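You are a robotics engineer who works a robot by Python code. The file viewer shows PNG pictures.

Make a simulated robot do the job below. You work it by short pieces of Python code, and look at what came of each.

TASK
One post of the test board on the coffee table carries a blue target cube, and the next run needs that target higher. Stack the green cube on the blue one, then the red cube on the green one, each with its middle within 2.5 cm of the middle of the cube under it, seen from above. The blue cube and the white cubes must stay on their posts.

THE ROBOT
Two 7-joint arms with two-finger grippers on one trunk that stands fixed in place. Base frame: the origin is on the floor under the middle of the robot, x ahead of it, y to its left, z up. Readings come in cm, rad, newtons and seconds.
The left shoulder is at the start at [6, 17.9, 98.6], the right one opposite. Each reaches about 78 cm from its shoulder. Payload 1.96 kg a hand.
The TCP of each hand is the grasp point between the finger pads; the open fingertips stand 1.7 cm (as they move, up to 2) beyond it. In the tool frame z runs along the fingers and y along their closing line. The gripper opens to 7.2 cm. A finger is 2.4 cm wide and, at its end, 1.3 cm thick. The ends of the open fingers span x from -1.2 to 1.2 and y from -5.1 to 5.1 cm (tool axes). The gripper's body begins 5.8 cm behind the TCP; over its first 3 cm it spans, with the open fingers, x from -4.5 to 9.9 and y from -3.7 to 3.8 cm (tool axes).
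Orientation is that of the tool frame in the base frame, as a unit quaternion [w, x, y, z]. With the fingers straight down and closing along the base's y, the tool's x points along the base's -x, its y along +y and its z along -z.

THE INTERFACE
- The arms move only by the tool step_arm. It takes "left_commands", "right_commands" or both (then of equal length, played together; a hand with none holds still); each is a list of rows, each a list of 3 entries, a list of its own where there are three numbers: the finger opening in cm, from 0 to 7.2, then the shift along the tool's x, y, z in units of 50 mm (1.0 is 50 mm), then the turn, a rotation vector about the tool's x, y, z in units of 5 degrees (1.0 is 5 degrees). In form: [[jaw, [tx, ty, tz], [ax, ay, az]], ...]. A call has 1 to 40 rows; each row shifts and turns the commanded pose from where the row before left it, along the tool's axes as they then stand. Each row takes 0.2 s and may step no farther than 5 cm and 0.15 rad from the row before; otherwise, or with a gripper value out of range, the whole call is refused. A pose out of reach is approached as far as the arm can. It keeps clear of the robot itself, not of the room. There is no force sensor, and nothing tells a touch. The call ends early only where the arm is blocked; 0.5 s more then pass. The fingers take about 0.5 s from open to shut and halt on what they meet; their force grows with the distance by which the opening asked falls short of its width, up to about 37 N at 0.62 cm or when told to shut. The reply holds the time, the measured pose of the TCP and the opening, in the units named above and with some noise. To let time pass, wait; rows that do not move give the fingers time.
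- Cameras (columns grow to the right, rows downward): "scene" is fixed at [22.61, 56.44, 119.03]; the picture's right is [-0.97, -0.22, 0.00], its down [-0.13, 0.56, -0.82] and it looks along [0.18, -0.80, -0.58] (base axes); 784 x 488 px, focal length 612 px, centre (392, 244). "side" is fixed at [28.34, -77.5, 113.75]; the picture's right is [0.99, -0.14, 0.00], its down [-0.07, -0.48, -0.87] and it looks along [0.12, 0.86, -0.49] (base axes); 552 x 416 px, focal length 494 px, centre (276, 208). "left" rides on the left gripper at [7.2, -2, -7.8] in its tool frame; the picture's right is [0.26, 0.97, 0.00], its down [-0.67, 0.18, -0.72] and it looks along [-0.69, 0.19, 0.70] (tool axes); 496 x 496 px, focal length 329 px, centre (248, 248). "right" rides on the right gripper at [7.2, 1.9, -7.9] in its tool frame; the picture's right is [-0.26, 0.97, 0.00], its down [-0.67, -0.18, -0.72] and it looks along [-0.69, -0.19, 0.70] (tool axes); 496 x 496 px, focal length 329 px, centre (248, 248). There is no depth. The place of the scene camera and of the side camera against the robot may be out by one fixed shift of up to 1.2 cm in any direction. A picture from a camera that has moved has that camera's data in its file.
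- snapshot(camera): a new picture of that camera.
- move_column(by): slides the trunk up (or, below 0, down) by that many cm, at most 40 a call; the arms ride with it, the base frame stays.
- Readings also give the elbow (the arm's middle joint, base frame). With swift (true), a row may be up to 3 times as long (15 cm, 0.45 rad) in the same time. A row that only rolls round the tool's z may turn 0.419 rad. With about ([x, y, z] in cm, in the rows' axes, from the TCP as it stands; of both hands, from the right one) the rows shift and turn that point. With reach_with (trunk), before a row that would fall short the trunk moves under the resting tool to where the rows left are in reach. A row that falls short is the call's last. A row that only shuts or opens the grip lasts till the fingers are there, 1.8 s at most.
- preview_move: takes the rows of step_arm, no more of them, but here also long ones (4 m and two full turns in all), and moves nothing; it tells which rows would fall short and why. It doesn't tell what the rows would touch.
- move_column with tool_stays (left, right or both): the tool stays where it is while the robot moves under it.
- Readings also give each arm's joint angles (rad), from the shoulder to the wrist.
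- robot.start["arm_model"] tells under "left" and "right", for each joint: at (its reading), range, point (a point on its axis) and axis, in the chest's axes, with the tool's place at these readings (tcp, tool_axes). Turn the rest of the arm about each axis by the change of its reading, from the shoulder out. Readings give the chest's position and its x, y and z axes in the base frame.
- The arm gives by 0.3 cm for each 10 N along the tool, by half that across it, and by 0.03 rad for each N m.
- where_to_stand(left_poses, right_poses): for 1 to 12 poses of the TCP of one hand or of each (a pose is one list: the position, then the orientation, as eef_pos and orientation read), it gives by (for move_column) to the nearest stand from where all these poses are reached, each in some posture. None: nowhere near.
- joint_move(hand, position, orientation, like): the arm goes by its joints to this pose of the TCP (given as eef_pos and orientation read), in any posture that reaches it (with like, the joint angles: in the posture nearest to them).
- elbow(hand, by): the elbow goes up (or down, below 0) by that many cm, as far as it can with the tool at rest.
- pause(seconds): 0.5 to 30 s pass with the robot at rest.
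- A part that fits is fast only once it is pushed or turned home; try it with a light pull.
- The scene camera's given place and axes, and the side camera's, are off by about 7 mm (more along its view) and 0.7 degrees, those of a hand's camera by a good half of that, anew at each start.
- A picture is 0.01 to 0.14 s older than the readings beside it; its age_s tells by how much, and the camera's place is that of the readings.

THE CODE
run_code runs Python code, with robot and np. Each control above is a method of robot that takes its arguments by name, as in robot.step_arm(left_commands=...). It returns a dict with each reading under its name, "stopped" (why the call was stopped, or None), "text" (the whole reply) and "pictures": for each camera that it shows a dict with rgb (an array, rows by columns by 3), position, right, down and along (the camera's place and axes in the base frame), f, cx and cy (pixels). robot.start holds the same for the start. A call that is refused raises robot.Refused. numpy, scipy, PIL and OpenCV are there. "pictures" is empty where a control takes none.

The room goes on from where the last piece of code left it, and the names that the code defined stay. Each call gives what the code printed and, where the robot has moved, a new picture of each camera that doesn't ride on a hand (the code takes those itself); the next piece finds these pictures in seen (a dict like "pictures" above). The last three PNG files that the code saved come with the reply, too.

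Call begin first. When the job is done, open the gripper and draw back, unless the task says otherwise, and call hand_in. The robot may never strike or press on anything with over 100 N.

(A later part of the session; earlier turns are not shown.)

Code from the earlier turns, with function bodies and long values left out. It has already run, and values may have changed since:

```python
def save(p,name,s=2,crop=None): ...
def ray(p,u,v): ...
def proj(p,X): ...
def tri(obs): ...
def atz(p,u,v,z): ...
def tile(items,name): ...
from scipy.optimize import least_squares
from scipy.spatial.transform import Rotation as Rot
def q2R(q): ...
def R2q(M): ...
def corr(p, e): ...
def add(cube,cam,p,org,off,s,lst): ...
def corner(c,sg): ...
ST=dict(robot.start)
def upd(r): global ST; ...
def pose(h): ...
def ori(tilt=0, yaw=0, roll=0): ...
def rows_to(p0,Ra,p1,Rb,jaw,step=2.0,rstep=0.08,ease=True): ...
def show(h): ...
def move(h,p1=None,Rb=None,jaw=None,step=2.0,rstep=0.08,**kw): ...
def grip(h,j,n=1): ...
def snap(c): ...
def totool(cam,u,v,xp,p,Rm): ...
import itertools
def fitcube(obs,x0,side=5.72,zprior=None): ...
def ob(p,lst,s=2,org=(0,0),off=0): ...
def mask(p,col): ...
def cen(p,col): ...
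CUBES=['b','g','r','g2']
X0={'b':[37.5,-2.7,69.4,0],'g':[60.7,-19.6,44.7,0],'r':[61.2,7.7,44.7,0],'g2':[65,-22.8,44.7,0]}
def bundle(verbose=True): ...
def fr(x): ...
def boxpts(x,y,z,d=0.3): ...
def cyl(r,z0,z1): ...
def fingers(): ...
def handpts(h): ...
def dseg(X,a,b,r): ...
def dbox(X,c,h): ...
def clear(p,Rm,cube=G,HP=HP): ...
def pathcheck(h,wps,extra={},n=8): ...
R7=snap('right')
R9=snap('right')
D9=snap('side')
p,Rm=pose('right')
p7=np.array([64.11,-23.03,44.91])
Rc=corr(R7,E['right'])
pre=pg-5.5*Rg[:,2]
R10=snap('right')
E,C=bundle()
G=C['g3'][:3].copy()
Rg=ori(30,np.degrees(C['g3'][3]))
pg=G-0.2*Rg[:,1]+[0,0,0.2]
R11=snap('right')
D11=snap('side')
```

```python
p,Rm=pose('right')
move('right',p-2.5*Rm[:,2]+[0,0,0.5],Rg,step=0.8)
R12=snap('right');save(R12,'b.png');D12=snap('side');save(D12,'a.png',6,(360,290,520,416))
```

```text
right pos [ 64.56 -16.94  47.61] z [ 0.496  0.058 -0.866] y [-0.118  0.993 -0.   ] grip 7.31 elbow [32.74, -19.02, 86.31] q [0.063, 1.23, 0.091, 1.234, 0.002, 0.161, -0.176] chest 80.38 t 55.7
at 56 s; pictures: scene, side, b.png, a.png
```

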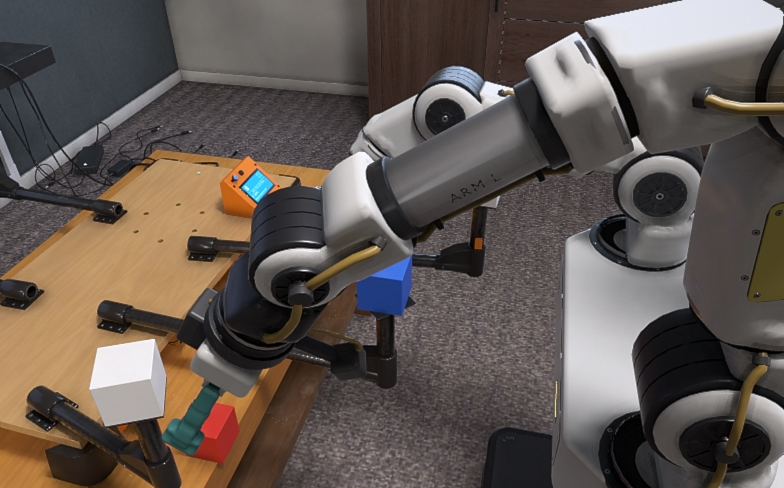

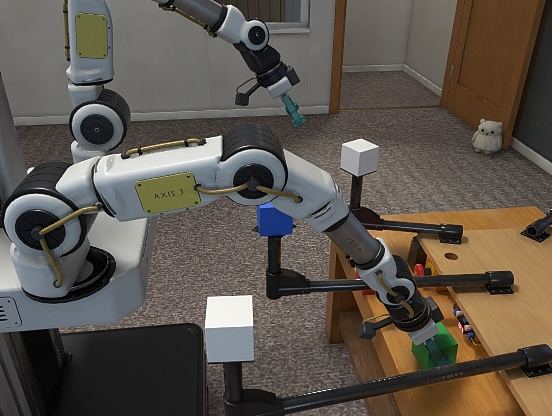

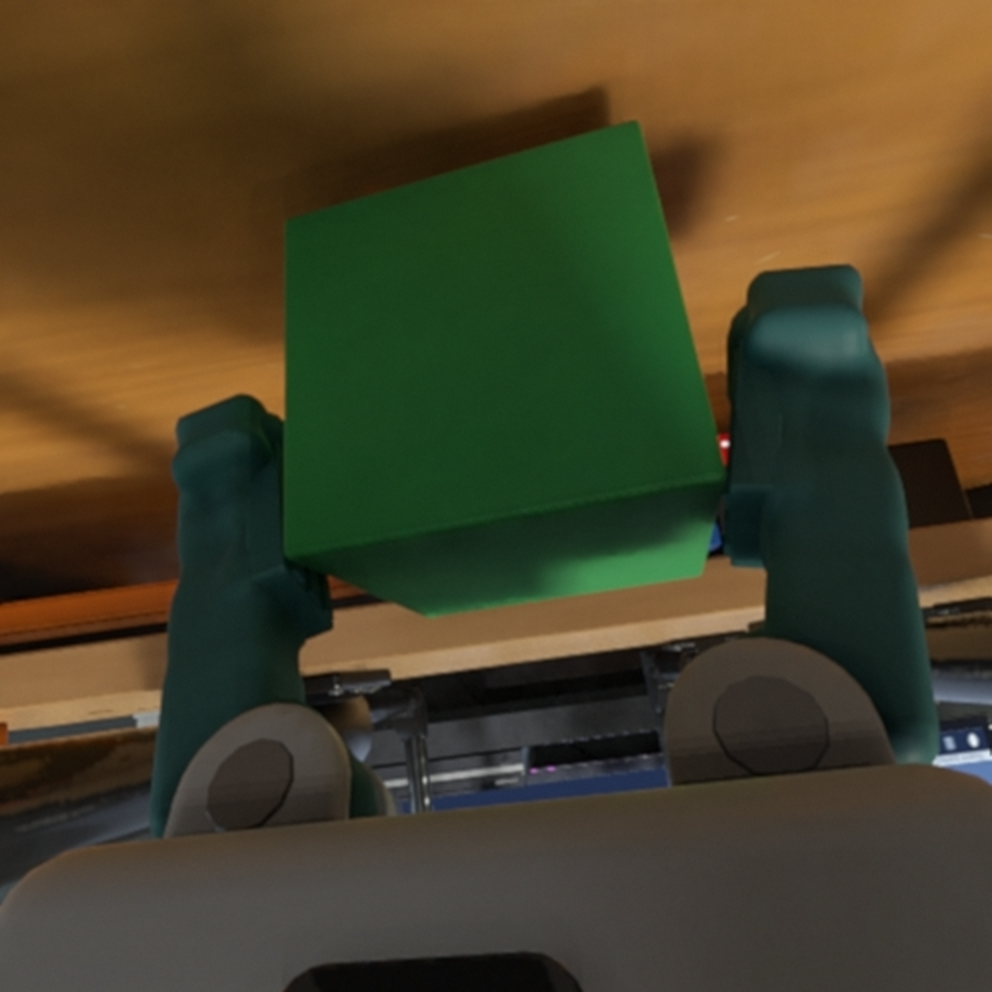

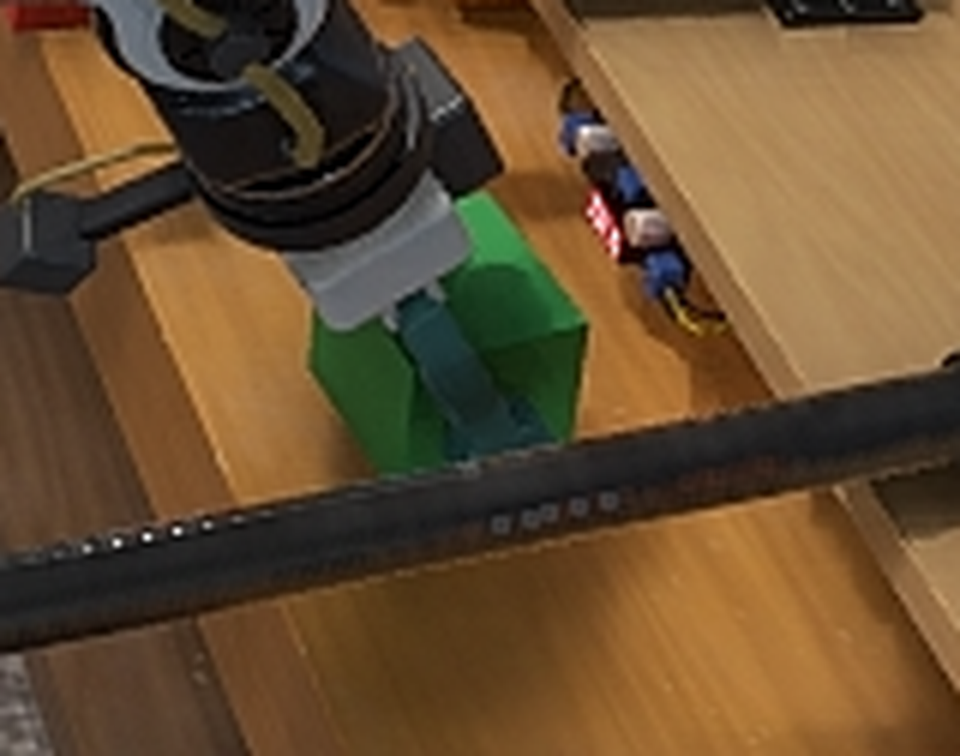

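```python
def fit6(obs,x0,side=5.74):
    def f(x):
        Rm=Rot.from_rotvec(x[3:]).as_matrix();r=[]
        for p,u,v,sg in obs:r+=list(proj(p,x[:3]+Rm@(sg*side/2))-[u,v])
        return np.array(r)
    s=least_squares(f,x0);return s.x,np.sqrt(np.mean(s.fun**2))
p12,Rm12=pose('right')
for nm,Ri,pts,pp in[('R11',R11,[((271,200),'---'),((636,94),'-+-'),((725,478),'-++'),((285,560),'--+'),((427,597),'+-+'),((698,553),'+++')],np.array([65.48,-16.77,46.35])),
   ('R12',R12,[((287,220),'---'),((637,121),'-+-'),((725,478),'-++'),((285,560),'--+'),((427,615),'+-+'),((703,573),'+++')],p12)]:
    x,e=fit6(ob(corr(Ri,E['right']),pts),[66,-16.6,45,0,0,0.12])
    Rc_=Rot.from_rotvec(x[3:]).as_matrix()
    print(nm,x[:3],Rot.from_rotvec(x[3:]).as_euler('ZYX',degrees=True),e)
    for sg in([-1,-1,1],[-1,1,1],[-1,-1,-1],[1,-1,-1]):
        X=x[:3]+Rc_@(np.array(sg)*2.87);print(sg,X,Rm12.T@(X-pp))
save(R12,'a.png',8,(110,230,200,340));save(R12,'b.png',8,(320,200,410,310))
```

```text
R11 [ 66.131 -16.526  44.761] [ 7.874 -0.122  0.158] 0.4110462636490223
[-1, -1, 1] [ 63.676 -19.77   47.617] [ 1.225 -2.768 -2.167]
[-1, 1, 1] [ 62.89  -14.085  47.633] [ 1.313  2.971 -2.239]
[-1, -1, -1] [ 63.686 -19.753  41.877] [ 4.082 -2.749  2.811]
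[1, -1, -1] [ 69.372 -18.967  41.889] [-0.896 -2.637  5.667]
R12 [ 65.303 -16.674  46.18 ] [ 7.304 -4.548  0.332] 0.6108901998714505
[-1, -1, 1] [ 62.607 -19.93   48.797] [ 1.393 -2.74  -2.171]
[-1, 1, 1] [ 61.875 -14.237  48.83 ] [ 1.424  3.    -2.231]
[-1, -1, -1] [ 63.055 -19.839  43.075] [ 3.856 -2.7    3.013]
[1, -1, -1] [ 68.73  -19.112  43.53 ] [-1.328 -2.646  5.476]
at 56 s; pictures: a.png, b.png
```

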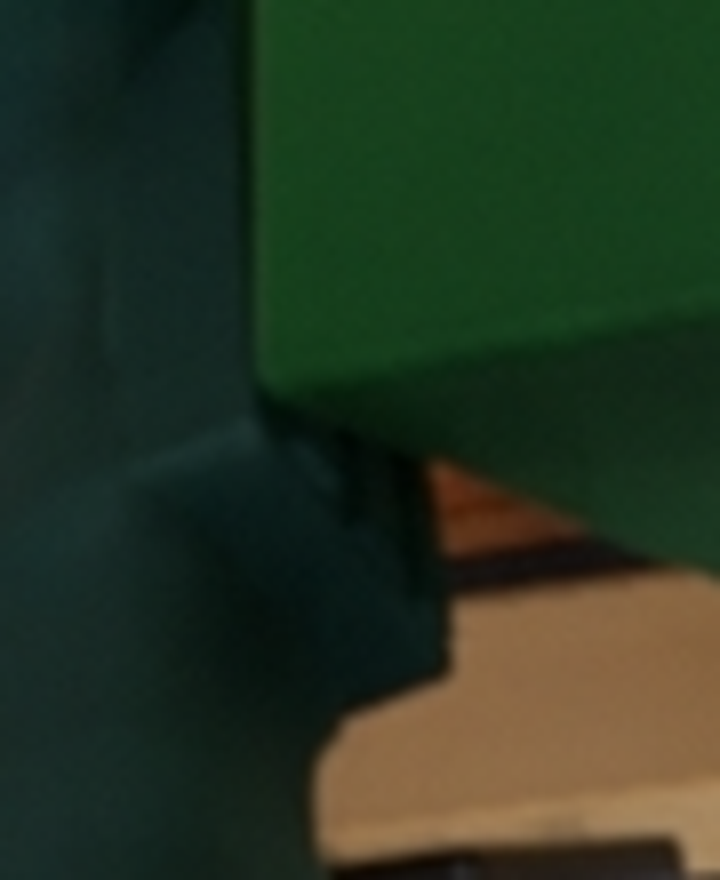

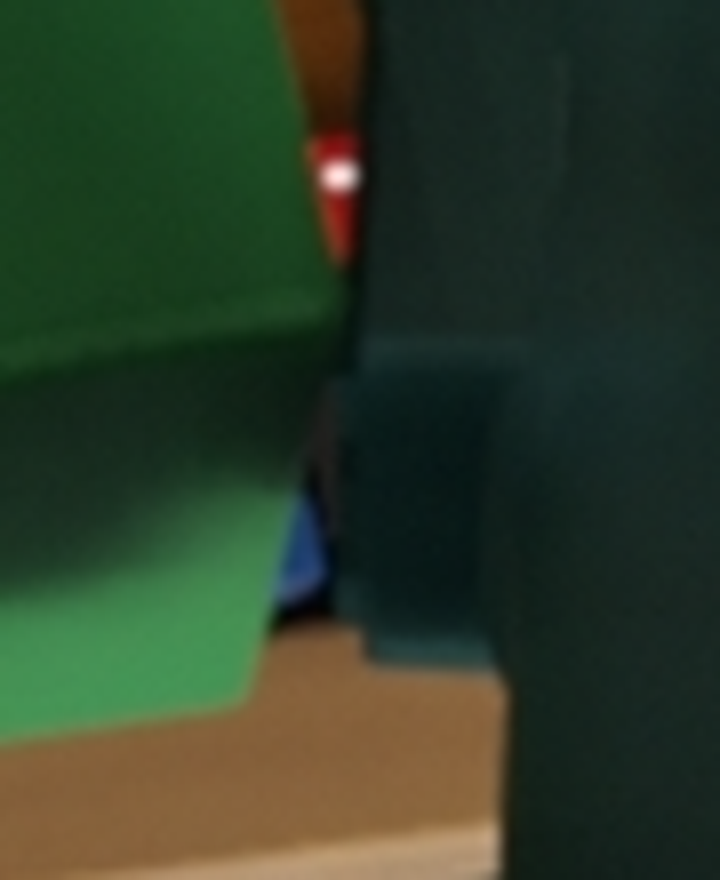

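```python
p,Rm=pose('right')
move('right',p+[-2.0,-0.2,-0.5],Rg,step=0.6)
for j in [6.9,6.0,7.2,6.0,7.2]:
    grip('right',j);upd(robot.pause(seconds=1.0));print(j,ST['right_grip_width'])
R13=snap('right');save(R13,'b.png')
```

```text
right pos [ 62.46 -17.06  47.23] z [ 0.492  0.068 -0.868] y [-0.127  0.992  0.005] grip 7.31 elbow [32.13, -20.0, 87.12] q [0.096, 1.19, 0.119, 1.349, -0.009, 0.091, -0.197] chest 80.38 t 57.4
right pos [ 62.42 -17.08  47.23] z [ 0.492  0.068 -0.868] y [-0.127  0.992  0.005] grip 7.31 elbow [31.99, -20.01, 87.53] q [0.096, 1.189, 0.119, 1.351, -0.009, 0.091, -0.199] chest 80.38 t 57.9
6.9 7.31
right pos [ 62.39 -17.26  47.25] z [ 0.497  0.07  -0.865] y [-0.126  0.992  0.007] grip 7.17 elbow [32.39, -19.96, 87.66] q [0.099, 1.187, 0.122, 1.356, -0.009, 0.082, -0.201] chest 80.38 t 60.1
6.0 7.17
right pos [ 62.52 -17.09  47.24] z [ 0.497  0.07  -0.865] y [-0.126  0.992  0.007] grip 7.21 elbow [32.11, -19.77, 87.34] q [0.099, 1.19, 0.122, 1.351, -0.009, 0.086, -0.201] chest 80.38 t 61.7
7.2 7.21
right pos [ 62.47 -17.17  47.13] z [ 0.495  0.067 -0.866] y [-0.131  0.991  0.002] grip 6.58 elbow [32.27, -19.8, 87.18] q [0.089, 1.19, 0.112, 1.351, -0.007, 0.086, -0.195] chest 80.38 t 64.0
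6.0 6.58
right pos [ 62.43 -17.19  47.13] z [ 0.495  0.067 -0.866] y [-0.129  0.992  0.003] grip 7.2 elbow [32.27, -19.8, 87.18] q [0.089, 1.189, 0.112, 1.353, -0.007, 0.086, -0.195] chest 80.38 t 65.8
7.2 7.2
at 67 s; pictures: scene, side, b.png
```

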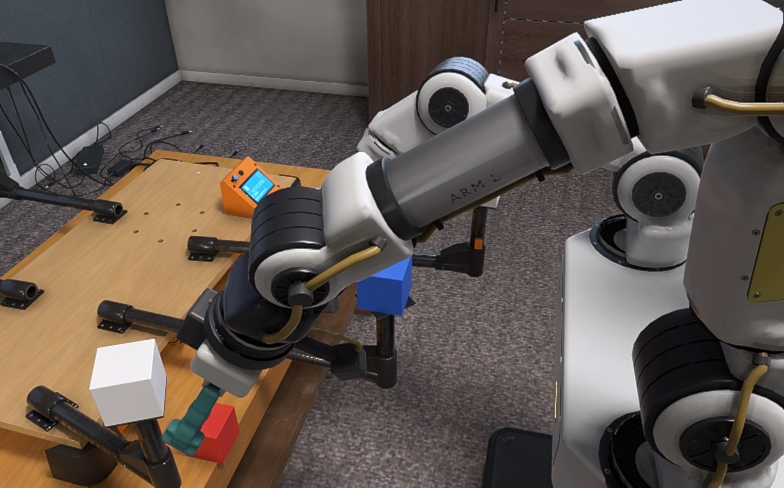

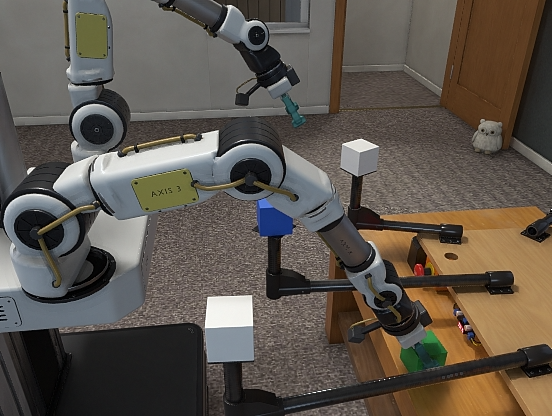

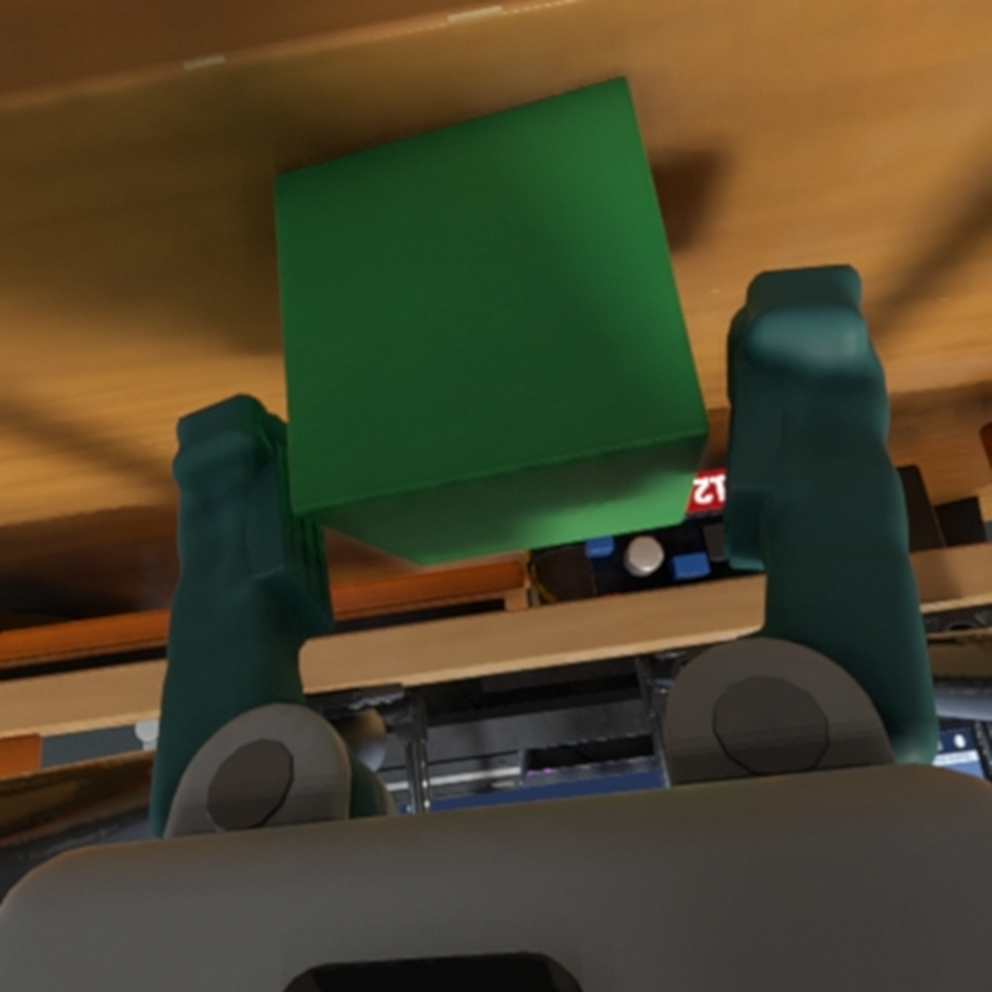

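```python
x,e=fitcube(ob(corr(R13,E['right']),[((275,176),'---'),((625,76),'-+-'),((708,431),'-++'),((295,514),'--+'),((424,565),'+-+'),((683,523),'+++')]),[63,-17,44.7,0.12],5.74)
print(x,e,'in tool',pose('right')[1].T@(x[:3]-pose('right')[0]))
G=x[:3];yw=np.degrees(x[3]);Rg=ori(20,yw)
fw=np.array([np.cos(x[3]),np.sin(x[3]),0])
pg=G+0.7*fw-0.13*Rg[:,1]+[0,0,2.87-0.6];print(pg)
p,Rm=pose('right')
move('right',p+[0,0,1.5],Rm,step=0.6)
move('right',pg+[0,0,1.5],Rg,step=0.6,rstep=0.04)
move('right',pg,Rg,step=0.4)
R14=snap('right');save(R14,'b.png')
```

```text
[ 63.254 -16.965  44.905   0.117] 0.5978495393393436 in tool [0.379 0.111 2.351]
[ 63.965 -17.012  47.175]
right pos [ 62.35 -17.14  48.75] z [ 0.495  0.067 -0.866] y [-0.129  0.992  0.003] grip 7.2 elbow [32.03, -19.77, 88.63] q [0.091, 1.14, 0.112, 1.388, -0.005, 0.099, -0.192] chest 80.38 t 68.2
right pos [ 64.05 -17.11  48.79] z [ 0.339  0.04  -0.94 ] y [-0.121  0.993 -0.001] grip 7.2 elbow [32.91, -18.51, 85.75] q [0.026, 1.246, 0.047, 1.096, 0.0, 0.454, -0.14] chest 80.38 t 70.0
right pos [ 63.92 -16.97  47.02] z [ 0.339  0.036 -0.94 ] y [-0.109  0.994 -0.001] grip 7.2 elbow [32.81, -18.2, 84.51] q [0.021, 1.29, 0.042, 1.07, 0.002, 0.435, -0.127] chest 80.38 t 71.5
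at 72 s; pictures: scene, side, b.png
```

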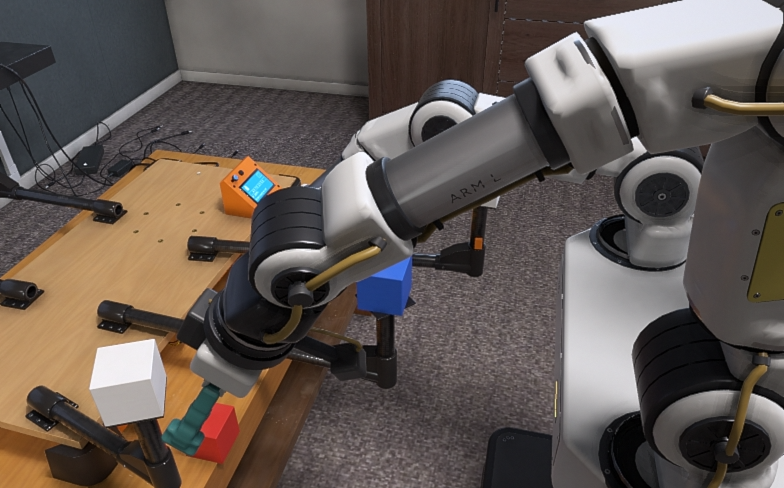

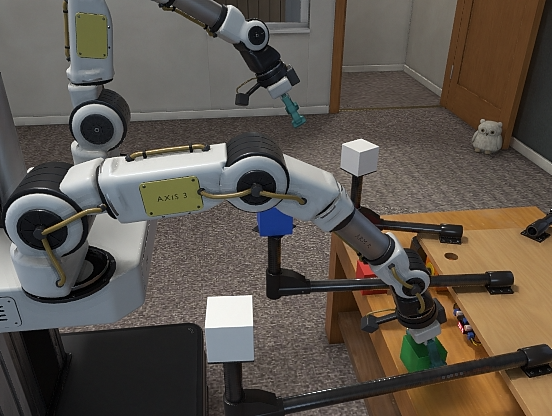

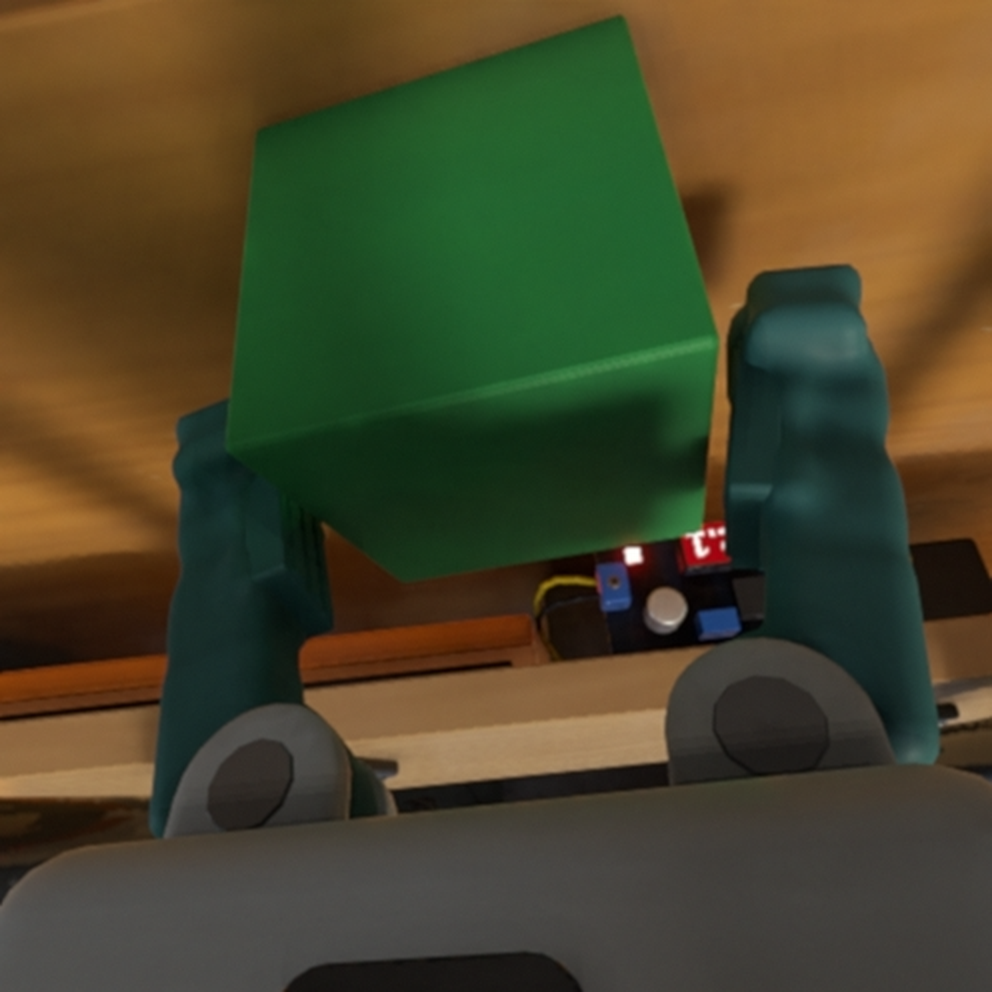

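```python
def rel(h,d,step=0.5):
    # shift the commanded pose by d (base axes), no correction
    p,Rm=pose(h);return move(h,p+np.array(d,float),Rm,step=step)
rel('right',[0,0,0.2])
grip('right',6.5);grip('right',5.5)
R15=snap('right');pG=pose('right')
rel('right',[0,0,2.0])
upd(robot.pause(seconds=2));show('right')
R16=snap('right');save(R15,'a.png');save(R16,'b.png')
print(cen(R15,'g'),cen(R16,'g'))
```

```text
right pos [ 63.85 -16.99  47.07] z [ 0.339  0.036 -0.94 ] y [-0.109  0.994 -0.001] grip 7.2 elbow [32.81, -18.2, 84.51] q [0.021, 1.29, 0.042, 1.066, 0.002, 0.438, -0.127] chest 80.38 t 72.0
right pos [ 63.91 -16.95  47.19] z [ 0.345  0.039 -0.938] y [-0.11   0.994  0.001] grip 6.51 elbow [32.71, -18.47, 84.56] q [0.024, 1.283, 0.045, 1.082, 0.003, 0.424, -0.131] chest 80.38 t 72.8
right pos [ 63.94 -16.96  47.17] z [ 0.345  0.039 -0.938] y [-0.112  0.994  0.   ] grip 6.44 elbow [32.71, -18.47, 84.56] q [0.023, 1.285, 0.045, 1.079, 0.003, 0.428, -0.131] chest 80.38 t 73.6
right pos [ 64.2  -17.06  49.26] z [ 0.343  0.039 -0.939] y [-0.112  0.994  0.   ] grip 6.4 elbow [32.78, -18.47, 86.27] q [0.024, 1.227, 0.044, 1.115, 0.003, 0.449, -0.129] chest 80.38 t 75.1
right pos [ 64.22 -17.06  49.27] z [ 0.345  0.039 -0.938] y [-0.112  0.994  0.   ] grip 6.4 elbow [32.78, -18.47, 86.27] q [0.024, 1.227, 0.044, 1.115, 0.003, 0.449, -0.129] chest 80.38 t 77.1
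(array([234.431, 127.445]), np.int32(39264)) (array([240.286, 144.942]), np.int32(46258))
at 77 s; pictures: scene, side, a.png, b.png
```

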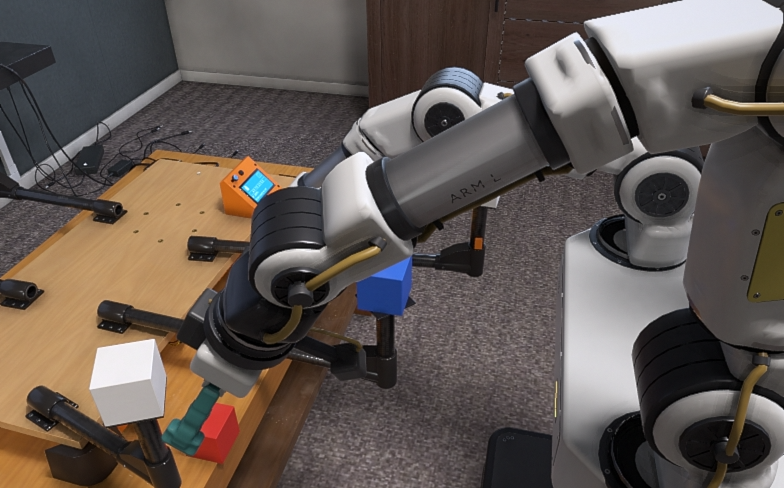

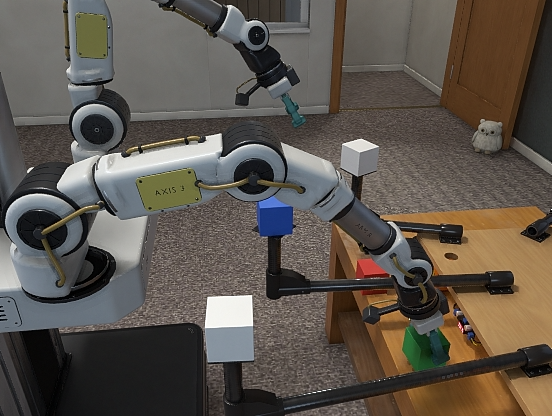

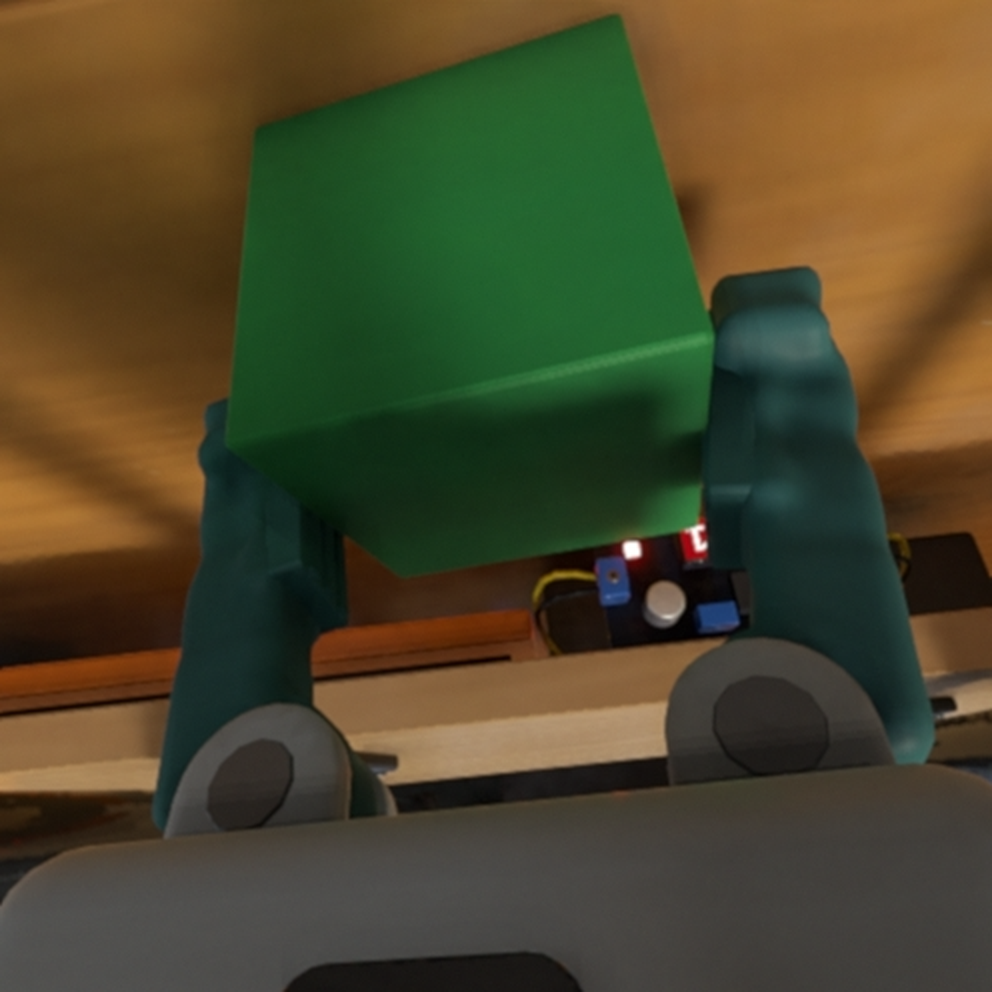

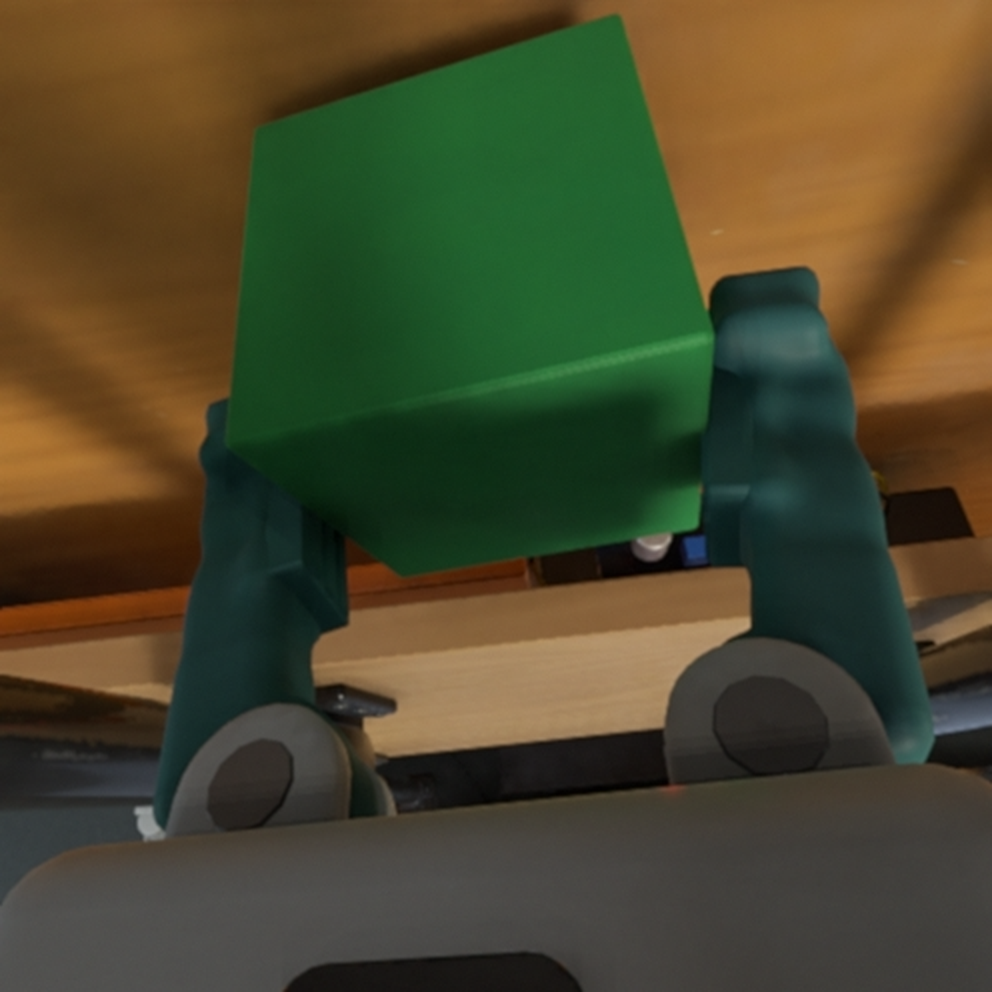

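```python
gpts=[((256,128),'---'),((620,13),'-+-'),((715,340),'-++'),((226,447),'--+'),((401,577),'+-+'),((698,527),'+++')]
p,Rm=pose('right')
x,e=fit6(ob(corr(R16,E['right']),gpts),[63.5,-17,47,0,0,0.12])
TG=(Rm.T@(x[:3]-p),Rm.T@Rot.from_rotvec(x[3:]).as_matrix())
print(x[:3],Rot.from_rotvec(x[3:]).as_euler('ZYX',degrees=True),e,TG[0])
move('right',[61,-17,64],Rg,step=1.5)
r=upd(robot.move_column(by=18));print(r['stopped']);show('left');show('right')
Rp=ori(20,0)
move('right',[48,-12,85],Rp,step=1.5,rstep=0.04)
R17=snap('right');save(R17,'b.png')
```

```text
[ 63.333 -16.997  46.969] [6.261 0.418 0.216] 0.29393245633132015 [1.618 0.16  1.855]
right pos [ 60.78 -16.81  64.05] z [ 0.337  0.038 -0.941] y [-0.117  0.993 -0.002] grip 6.4 elbow [26.87, -18.42, 97.51] q [0.033, 0.759, 0.052, 1.447, 0.007, 0.592, -0.124] chest 80.38 t 80.2
None
left pos [45.79 25.01 96.01] z [ 0.499 -0.001 -0.867] y [0.002 1.    0.001] grip 7.19 elbow [8.4, 18.65, 125.67] q [0.035, -0.04, -0.195, 2.15, 0.215, 0.529, -0.393] chest 98.5 t 83.0
right pos [ 60.76 -16.98  81.93] z [ 0.337  0.038 -0.941] y [-0.117  0.993 -0.002] grip 6.4 elbow [27.1, -18.13, 115.68] q [0.017, 0.763, 0.031, 1.447, 0.031, 0.588, -0.141] chest 98.5 t 83.0
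right pos [ 48.09 -12.03  85.08] z [ 0.339 -0.    -0.941] y [0.002 1.    0.   ] grip 6.4 elbow [17.53, -15.49, 123.04] q [-0.258, 0.323, -0.103, 2.051, -0.061, 0.428, 0.22] chest 98.5 t 85.9
at 86 s; pictures: scene, side, b.png
```

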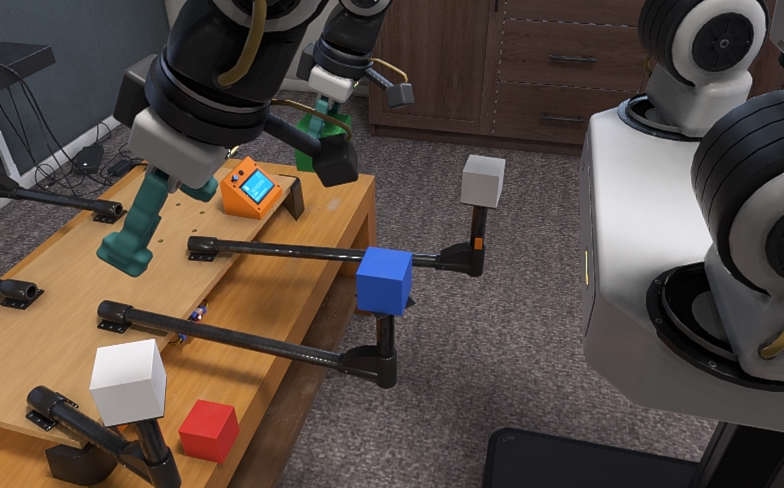

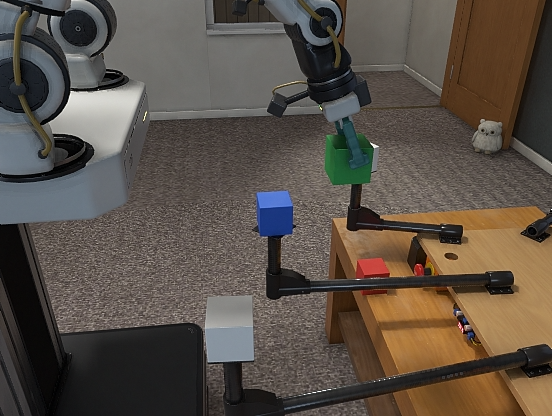

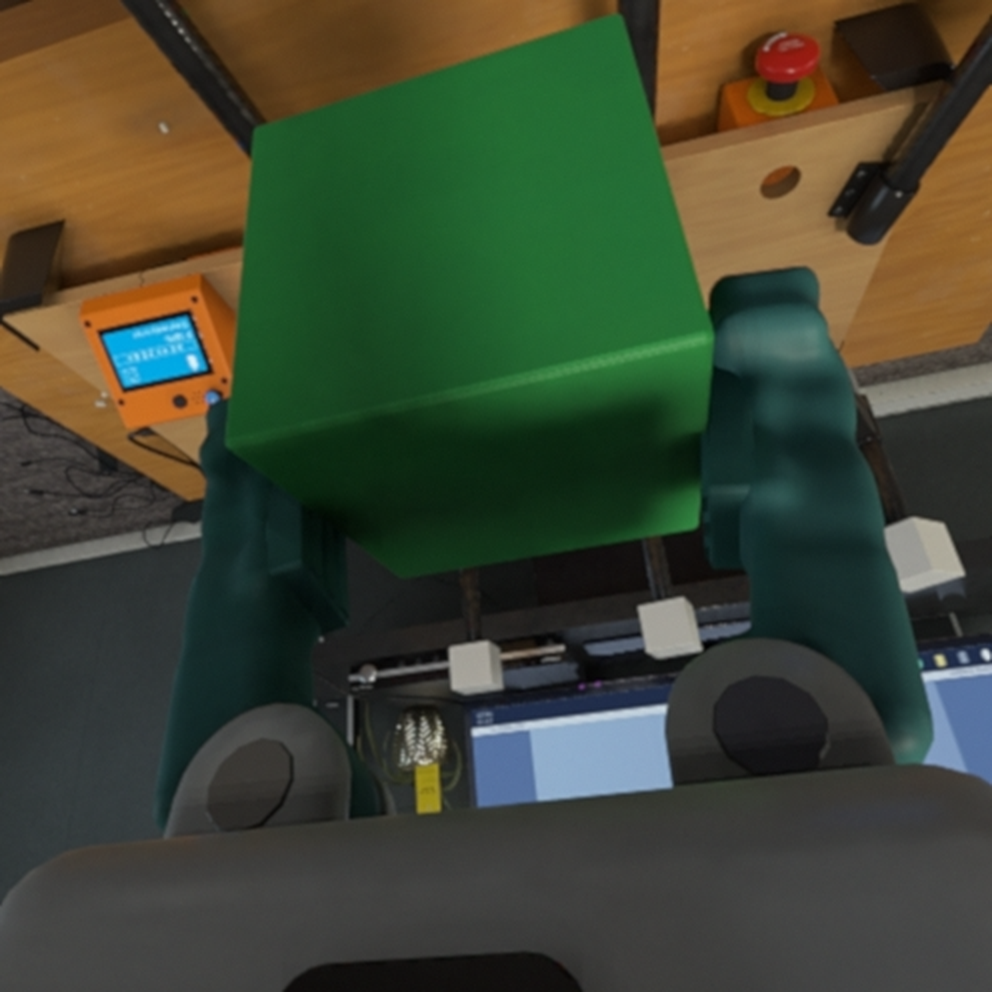

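```python
B=C['b'][:3].copy()
tgt=B+[0,0,5.74]
ph=tgt-Rp@TG[0]+[0,0.13,0];print(ph)
print(robot.preview_move(right_commands=rows_to(*pose('right'),ph,Rp,5.5))['text'])
move('right',ph+[0,0,6],Rp,step=1.5)
move('right',ph+[0,0,2],Rp,step=0.8)
S1=snap('scene');D1=snap('side');R18=snap('right');pH=pose('right')
save(S1,'a.png',7,(330,180,440,330));save(D1,'b.png',10,(235,140,325,245));save(R18,'c.png')
```

```text
[38.12  -2.738 77.437]
every row is in reach
right pos [38.13 -2.6  83.56] z [ 0.339 -0.    -0.941] y [0.002 1.    0.   ] grip 6.4 elbow [12.77, -12.62, 124.49] q [-0.738, 0.19, -0.209, 2.318, -0.393, 0.363, 0.89] chest 98.42 t 89.0
right pos [38.08 -2.76 79.3 ] z [ 0.345 -0.    -0.939] y [0.002 1.    0.   ] grip 6.4 elbow [14.9, -9.95, 122.85] q [-0.798, 0.335, -0.274, 2.33, -0.476, 0.208, 1.009] chest 98.42 t 91.2
at 91 s; pictures: scene, side, a.png, b.png, c.png
```

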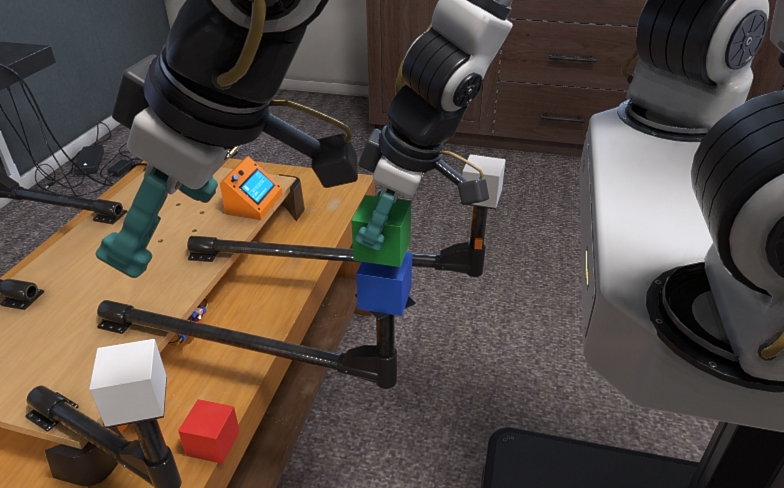

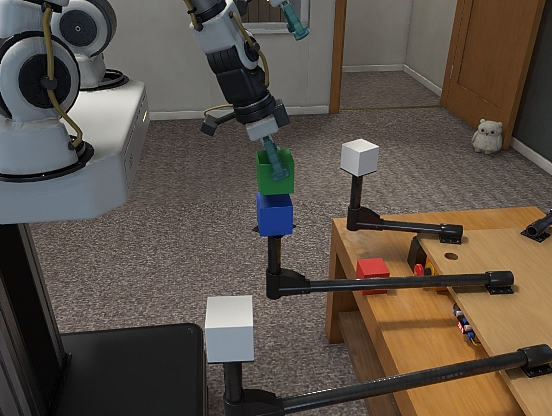

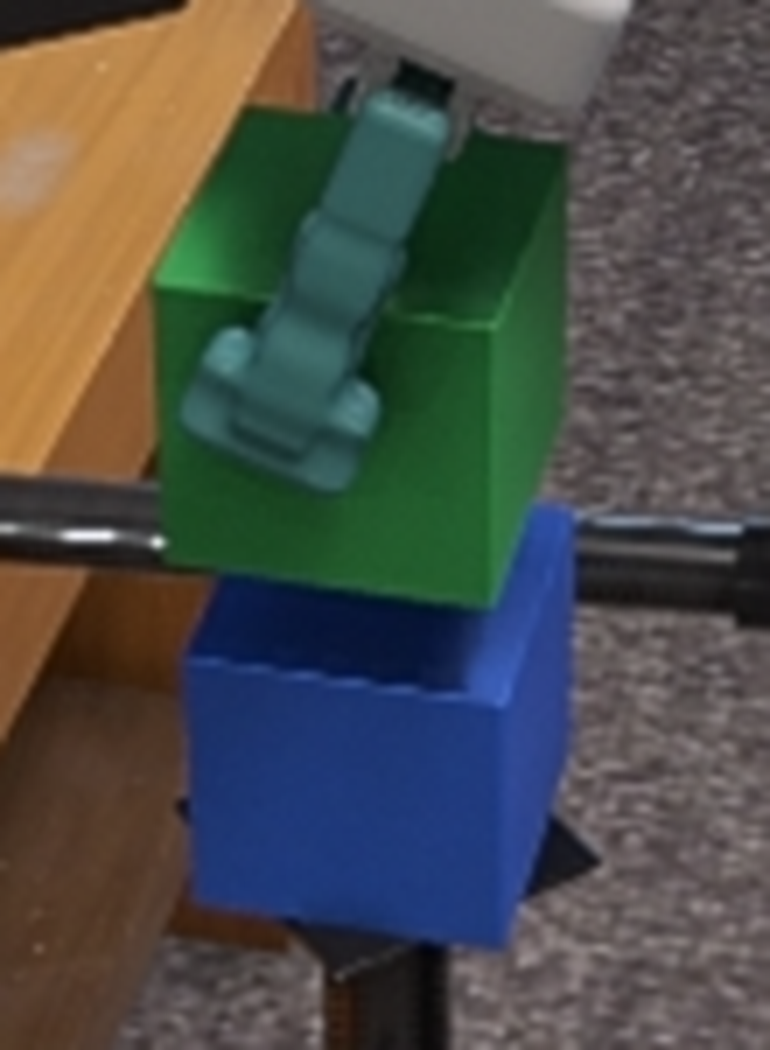

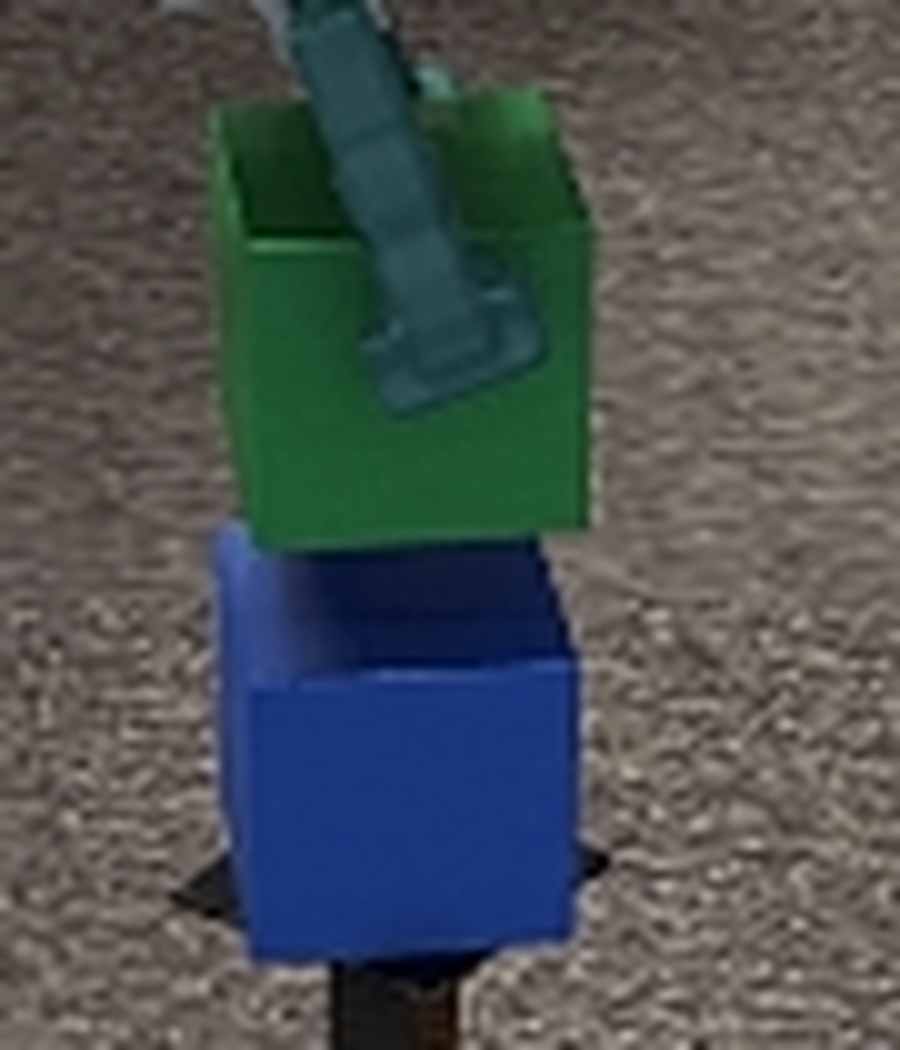

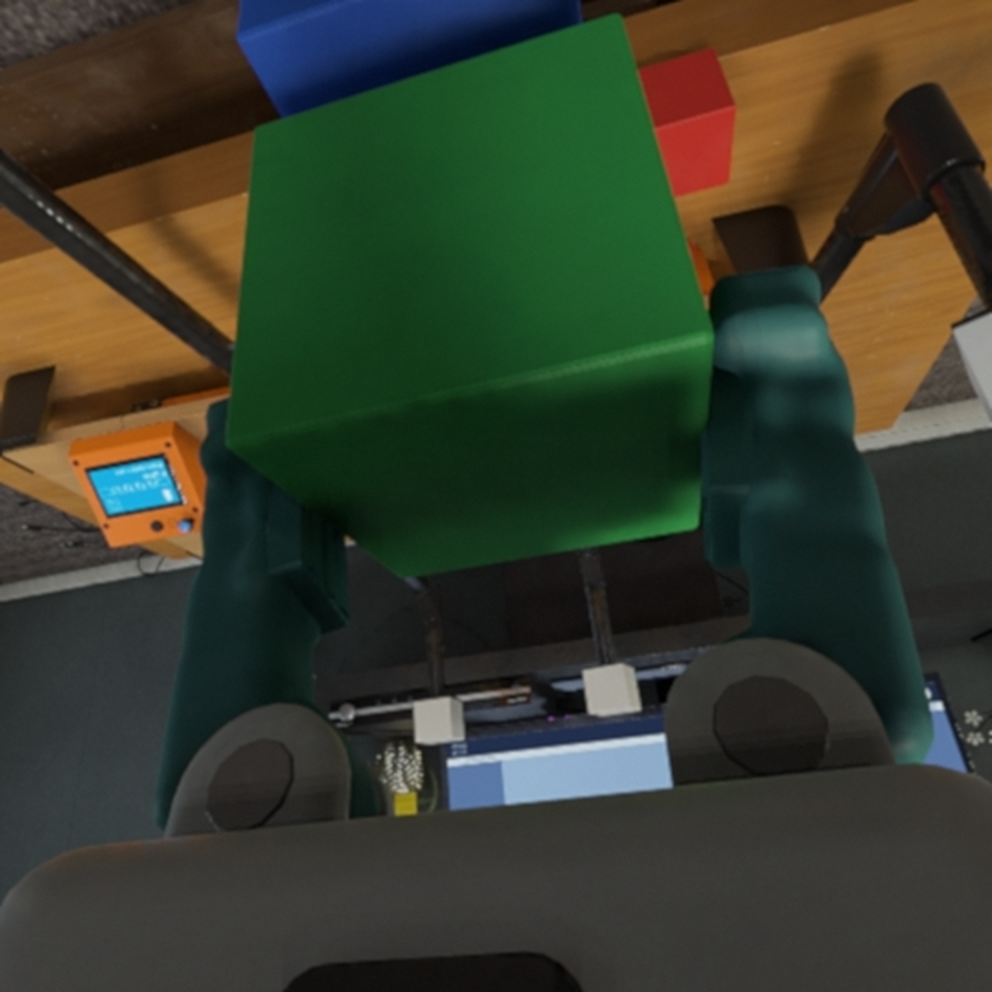

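```python
Sc=corr(S1,E['scene']);Dc=corr(D1,E['side'])
og=ob(Sc,[((245,103),'+-+'),((570,147),'--+'),((494,324),'-++'),((153,283),'+++'),((165,563),'++-'),((495,609),'-+-')],7,(330,180))+\
   ob(Dc,[((211,105),'-++'),((541,88),'+++'),((596,222),'+-+'),((249,243),'--+'),((253,551),'---'),((589,530),'+--')],10,(235,140))
obl=ob(Sc,[((574,510),'--+'),((504,705),'-++'),((184,656),'+++'),((196,902),'++-'),((508,949),'-+-')],7,(330,180))+\
   ob(Dc,[((214,524),'-++'),((581,657),'+-+'),((251,684),'--+'),((252,964),'---'),((576,940),'+--')],10,(235,140))
xg,e1=fit6(og,[37.3,-2.7,77,0,0,0]);xb,e2=fit6(obl,[37.3,-2.7,69.4,0,0,0])
print(xg,e1);print(xb,e2);print('offset',xg[:3]-xb[:3]-[0,0,5.74])
print('by kinematics',pH[0]+pH[1]@TG[0])
Rc=corr(R18,E['right']);print('blue corner by hand cam',atz(Rc,238/2,38/2,xb[2]+2.87),'expected',xb[:3]+[-2.87,-2.87,2.87])
```

```text
[37.409 -2.256 77.521  0.006  0.005  0.003] 0.23982811781339952
[37.225 -2.706 69.393 -0.003  0.007  0.003] 0.2774211637322949
offset [0.184 0.45  2.388]
by kinematics [37.201 -2.597 77.001]
blue corner by hand cam [34.236 -5.709 72.263] expected [34.355 -5.576 72.263]
at 91 s; pictures: none, as the robot has not moved
```

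```python
rel('right',[-0.12,-0.35,-1.6],step=0.4)
S2=snap('scene');D2=snap('side');R19=snap('right');pH=pose('right')
save(S2,'a.png',7,(330,180,440,330));save(D2,'b.png',10,(235,140,325,245));save(R19,'c.png',4,(90,0,340,120))
```

```text
right pos [38.06 -3.11 77.7 ] z [ 0.345  0.002 -0.939] y [0.002 1.    0.002] grip 6.4 elbow [15.94, -8.72, 122.37] q [-0.82, 0.389, -0.305, 2.335, -0.49, 0.145, 1.033] chest 98.42 t 93.5
at 94 s; pictures: scene, side, a.png, b.png, c.png
```

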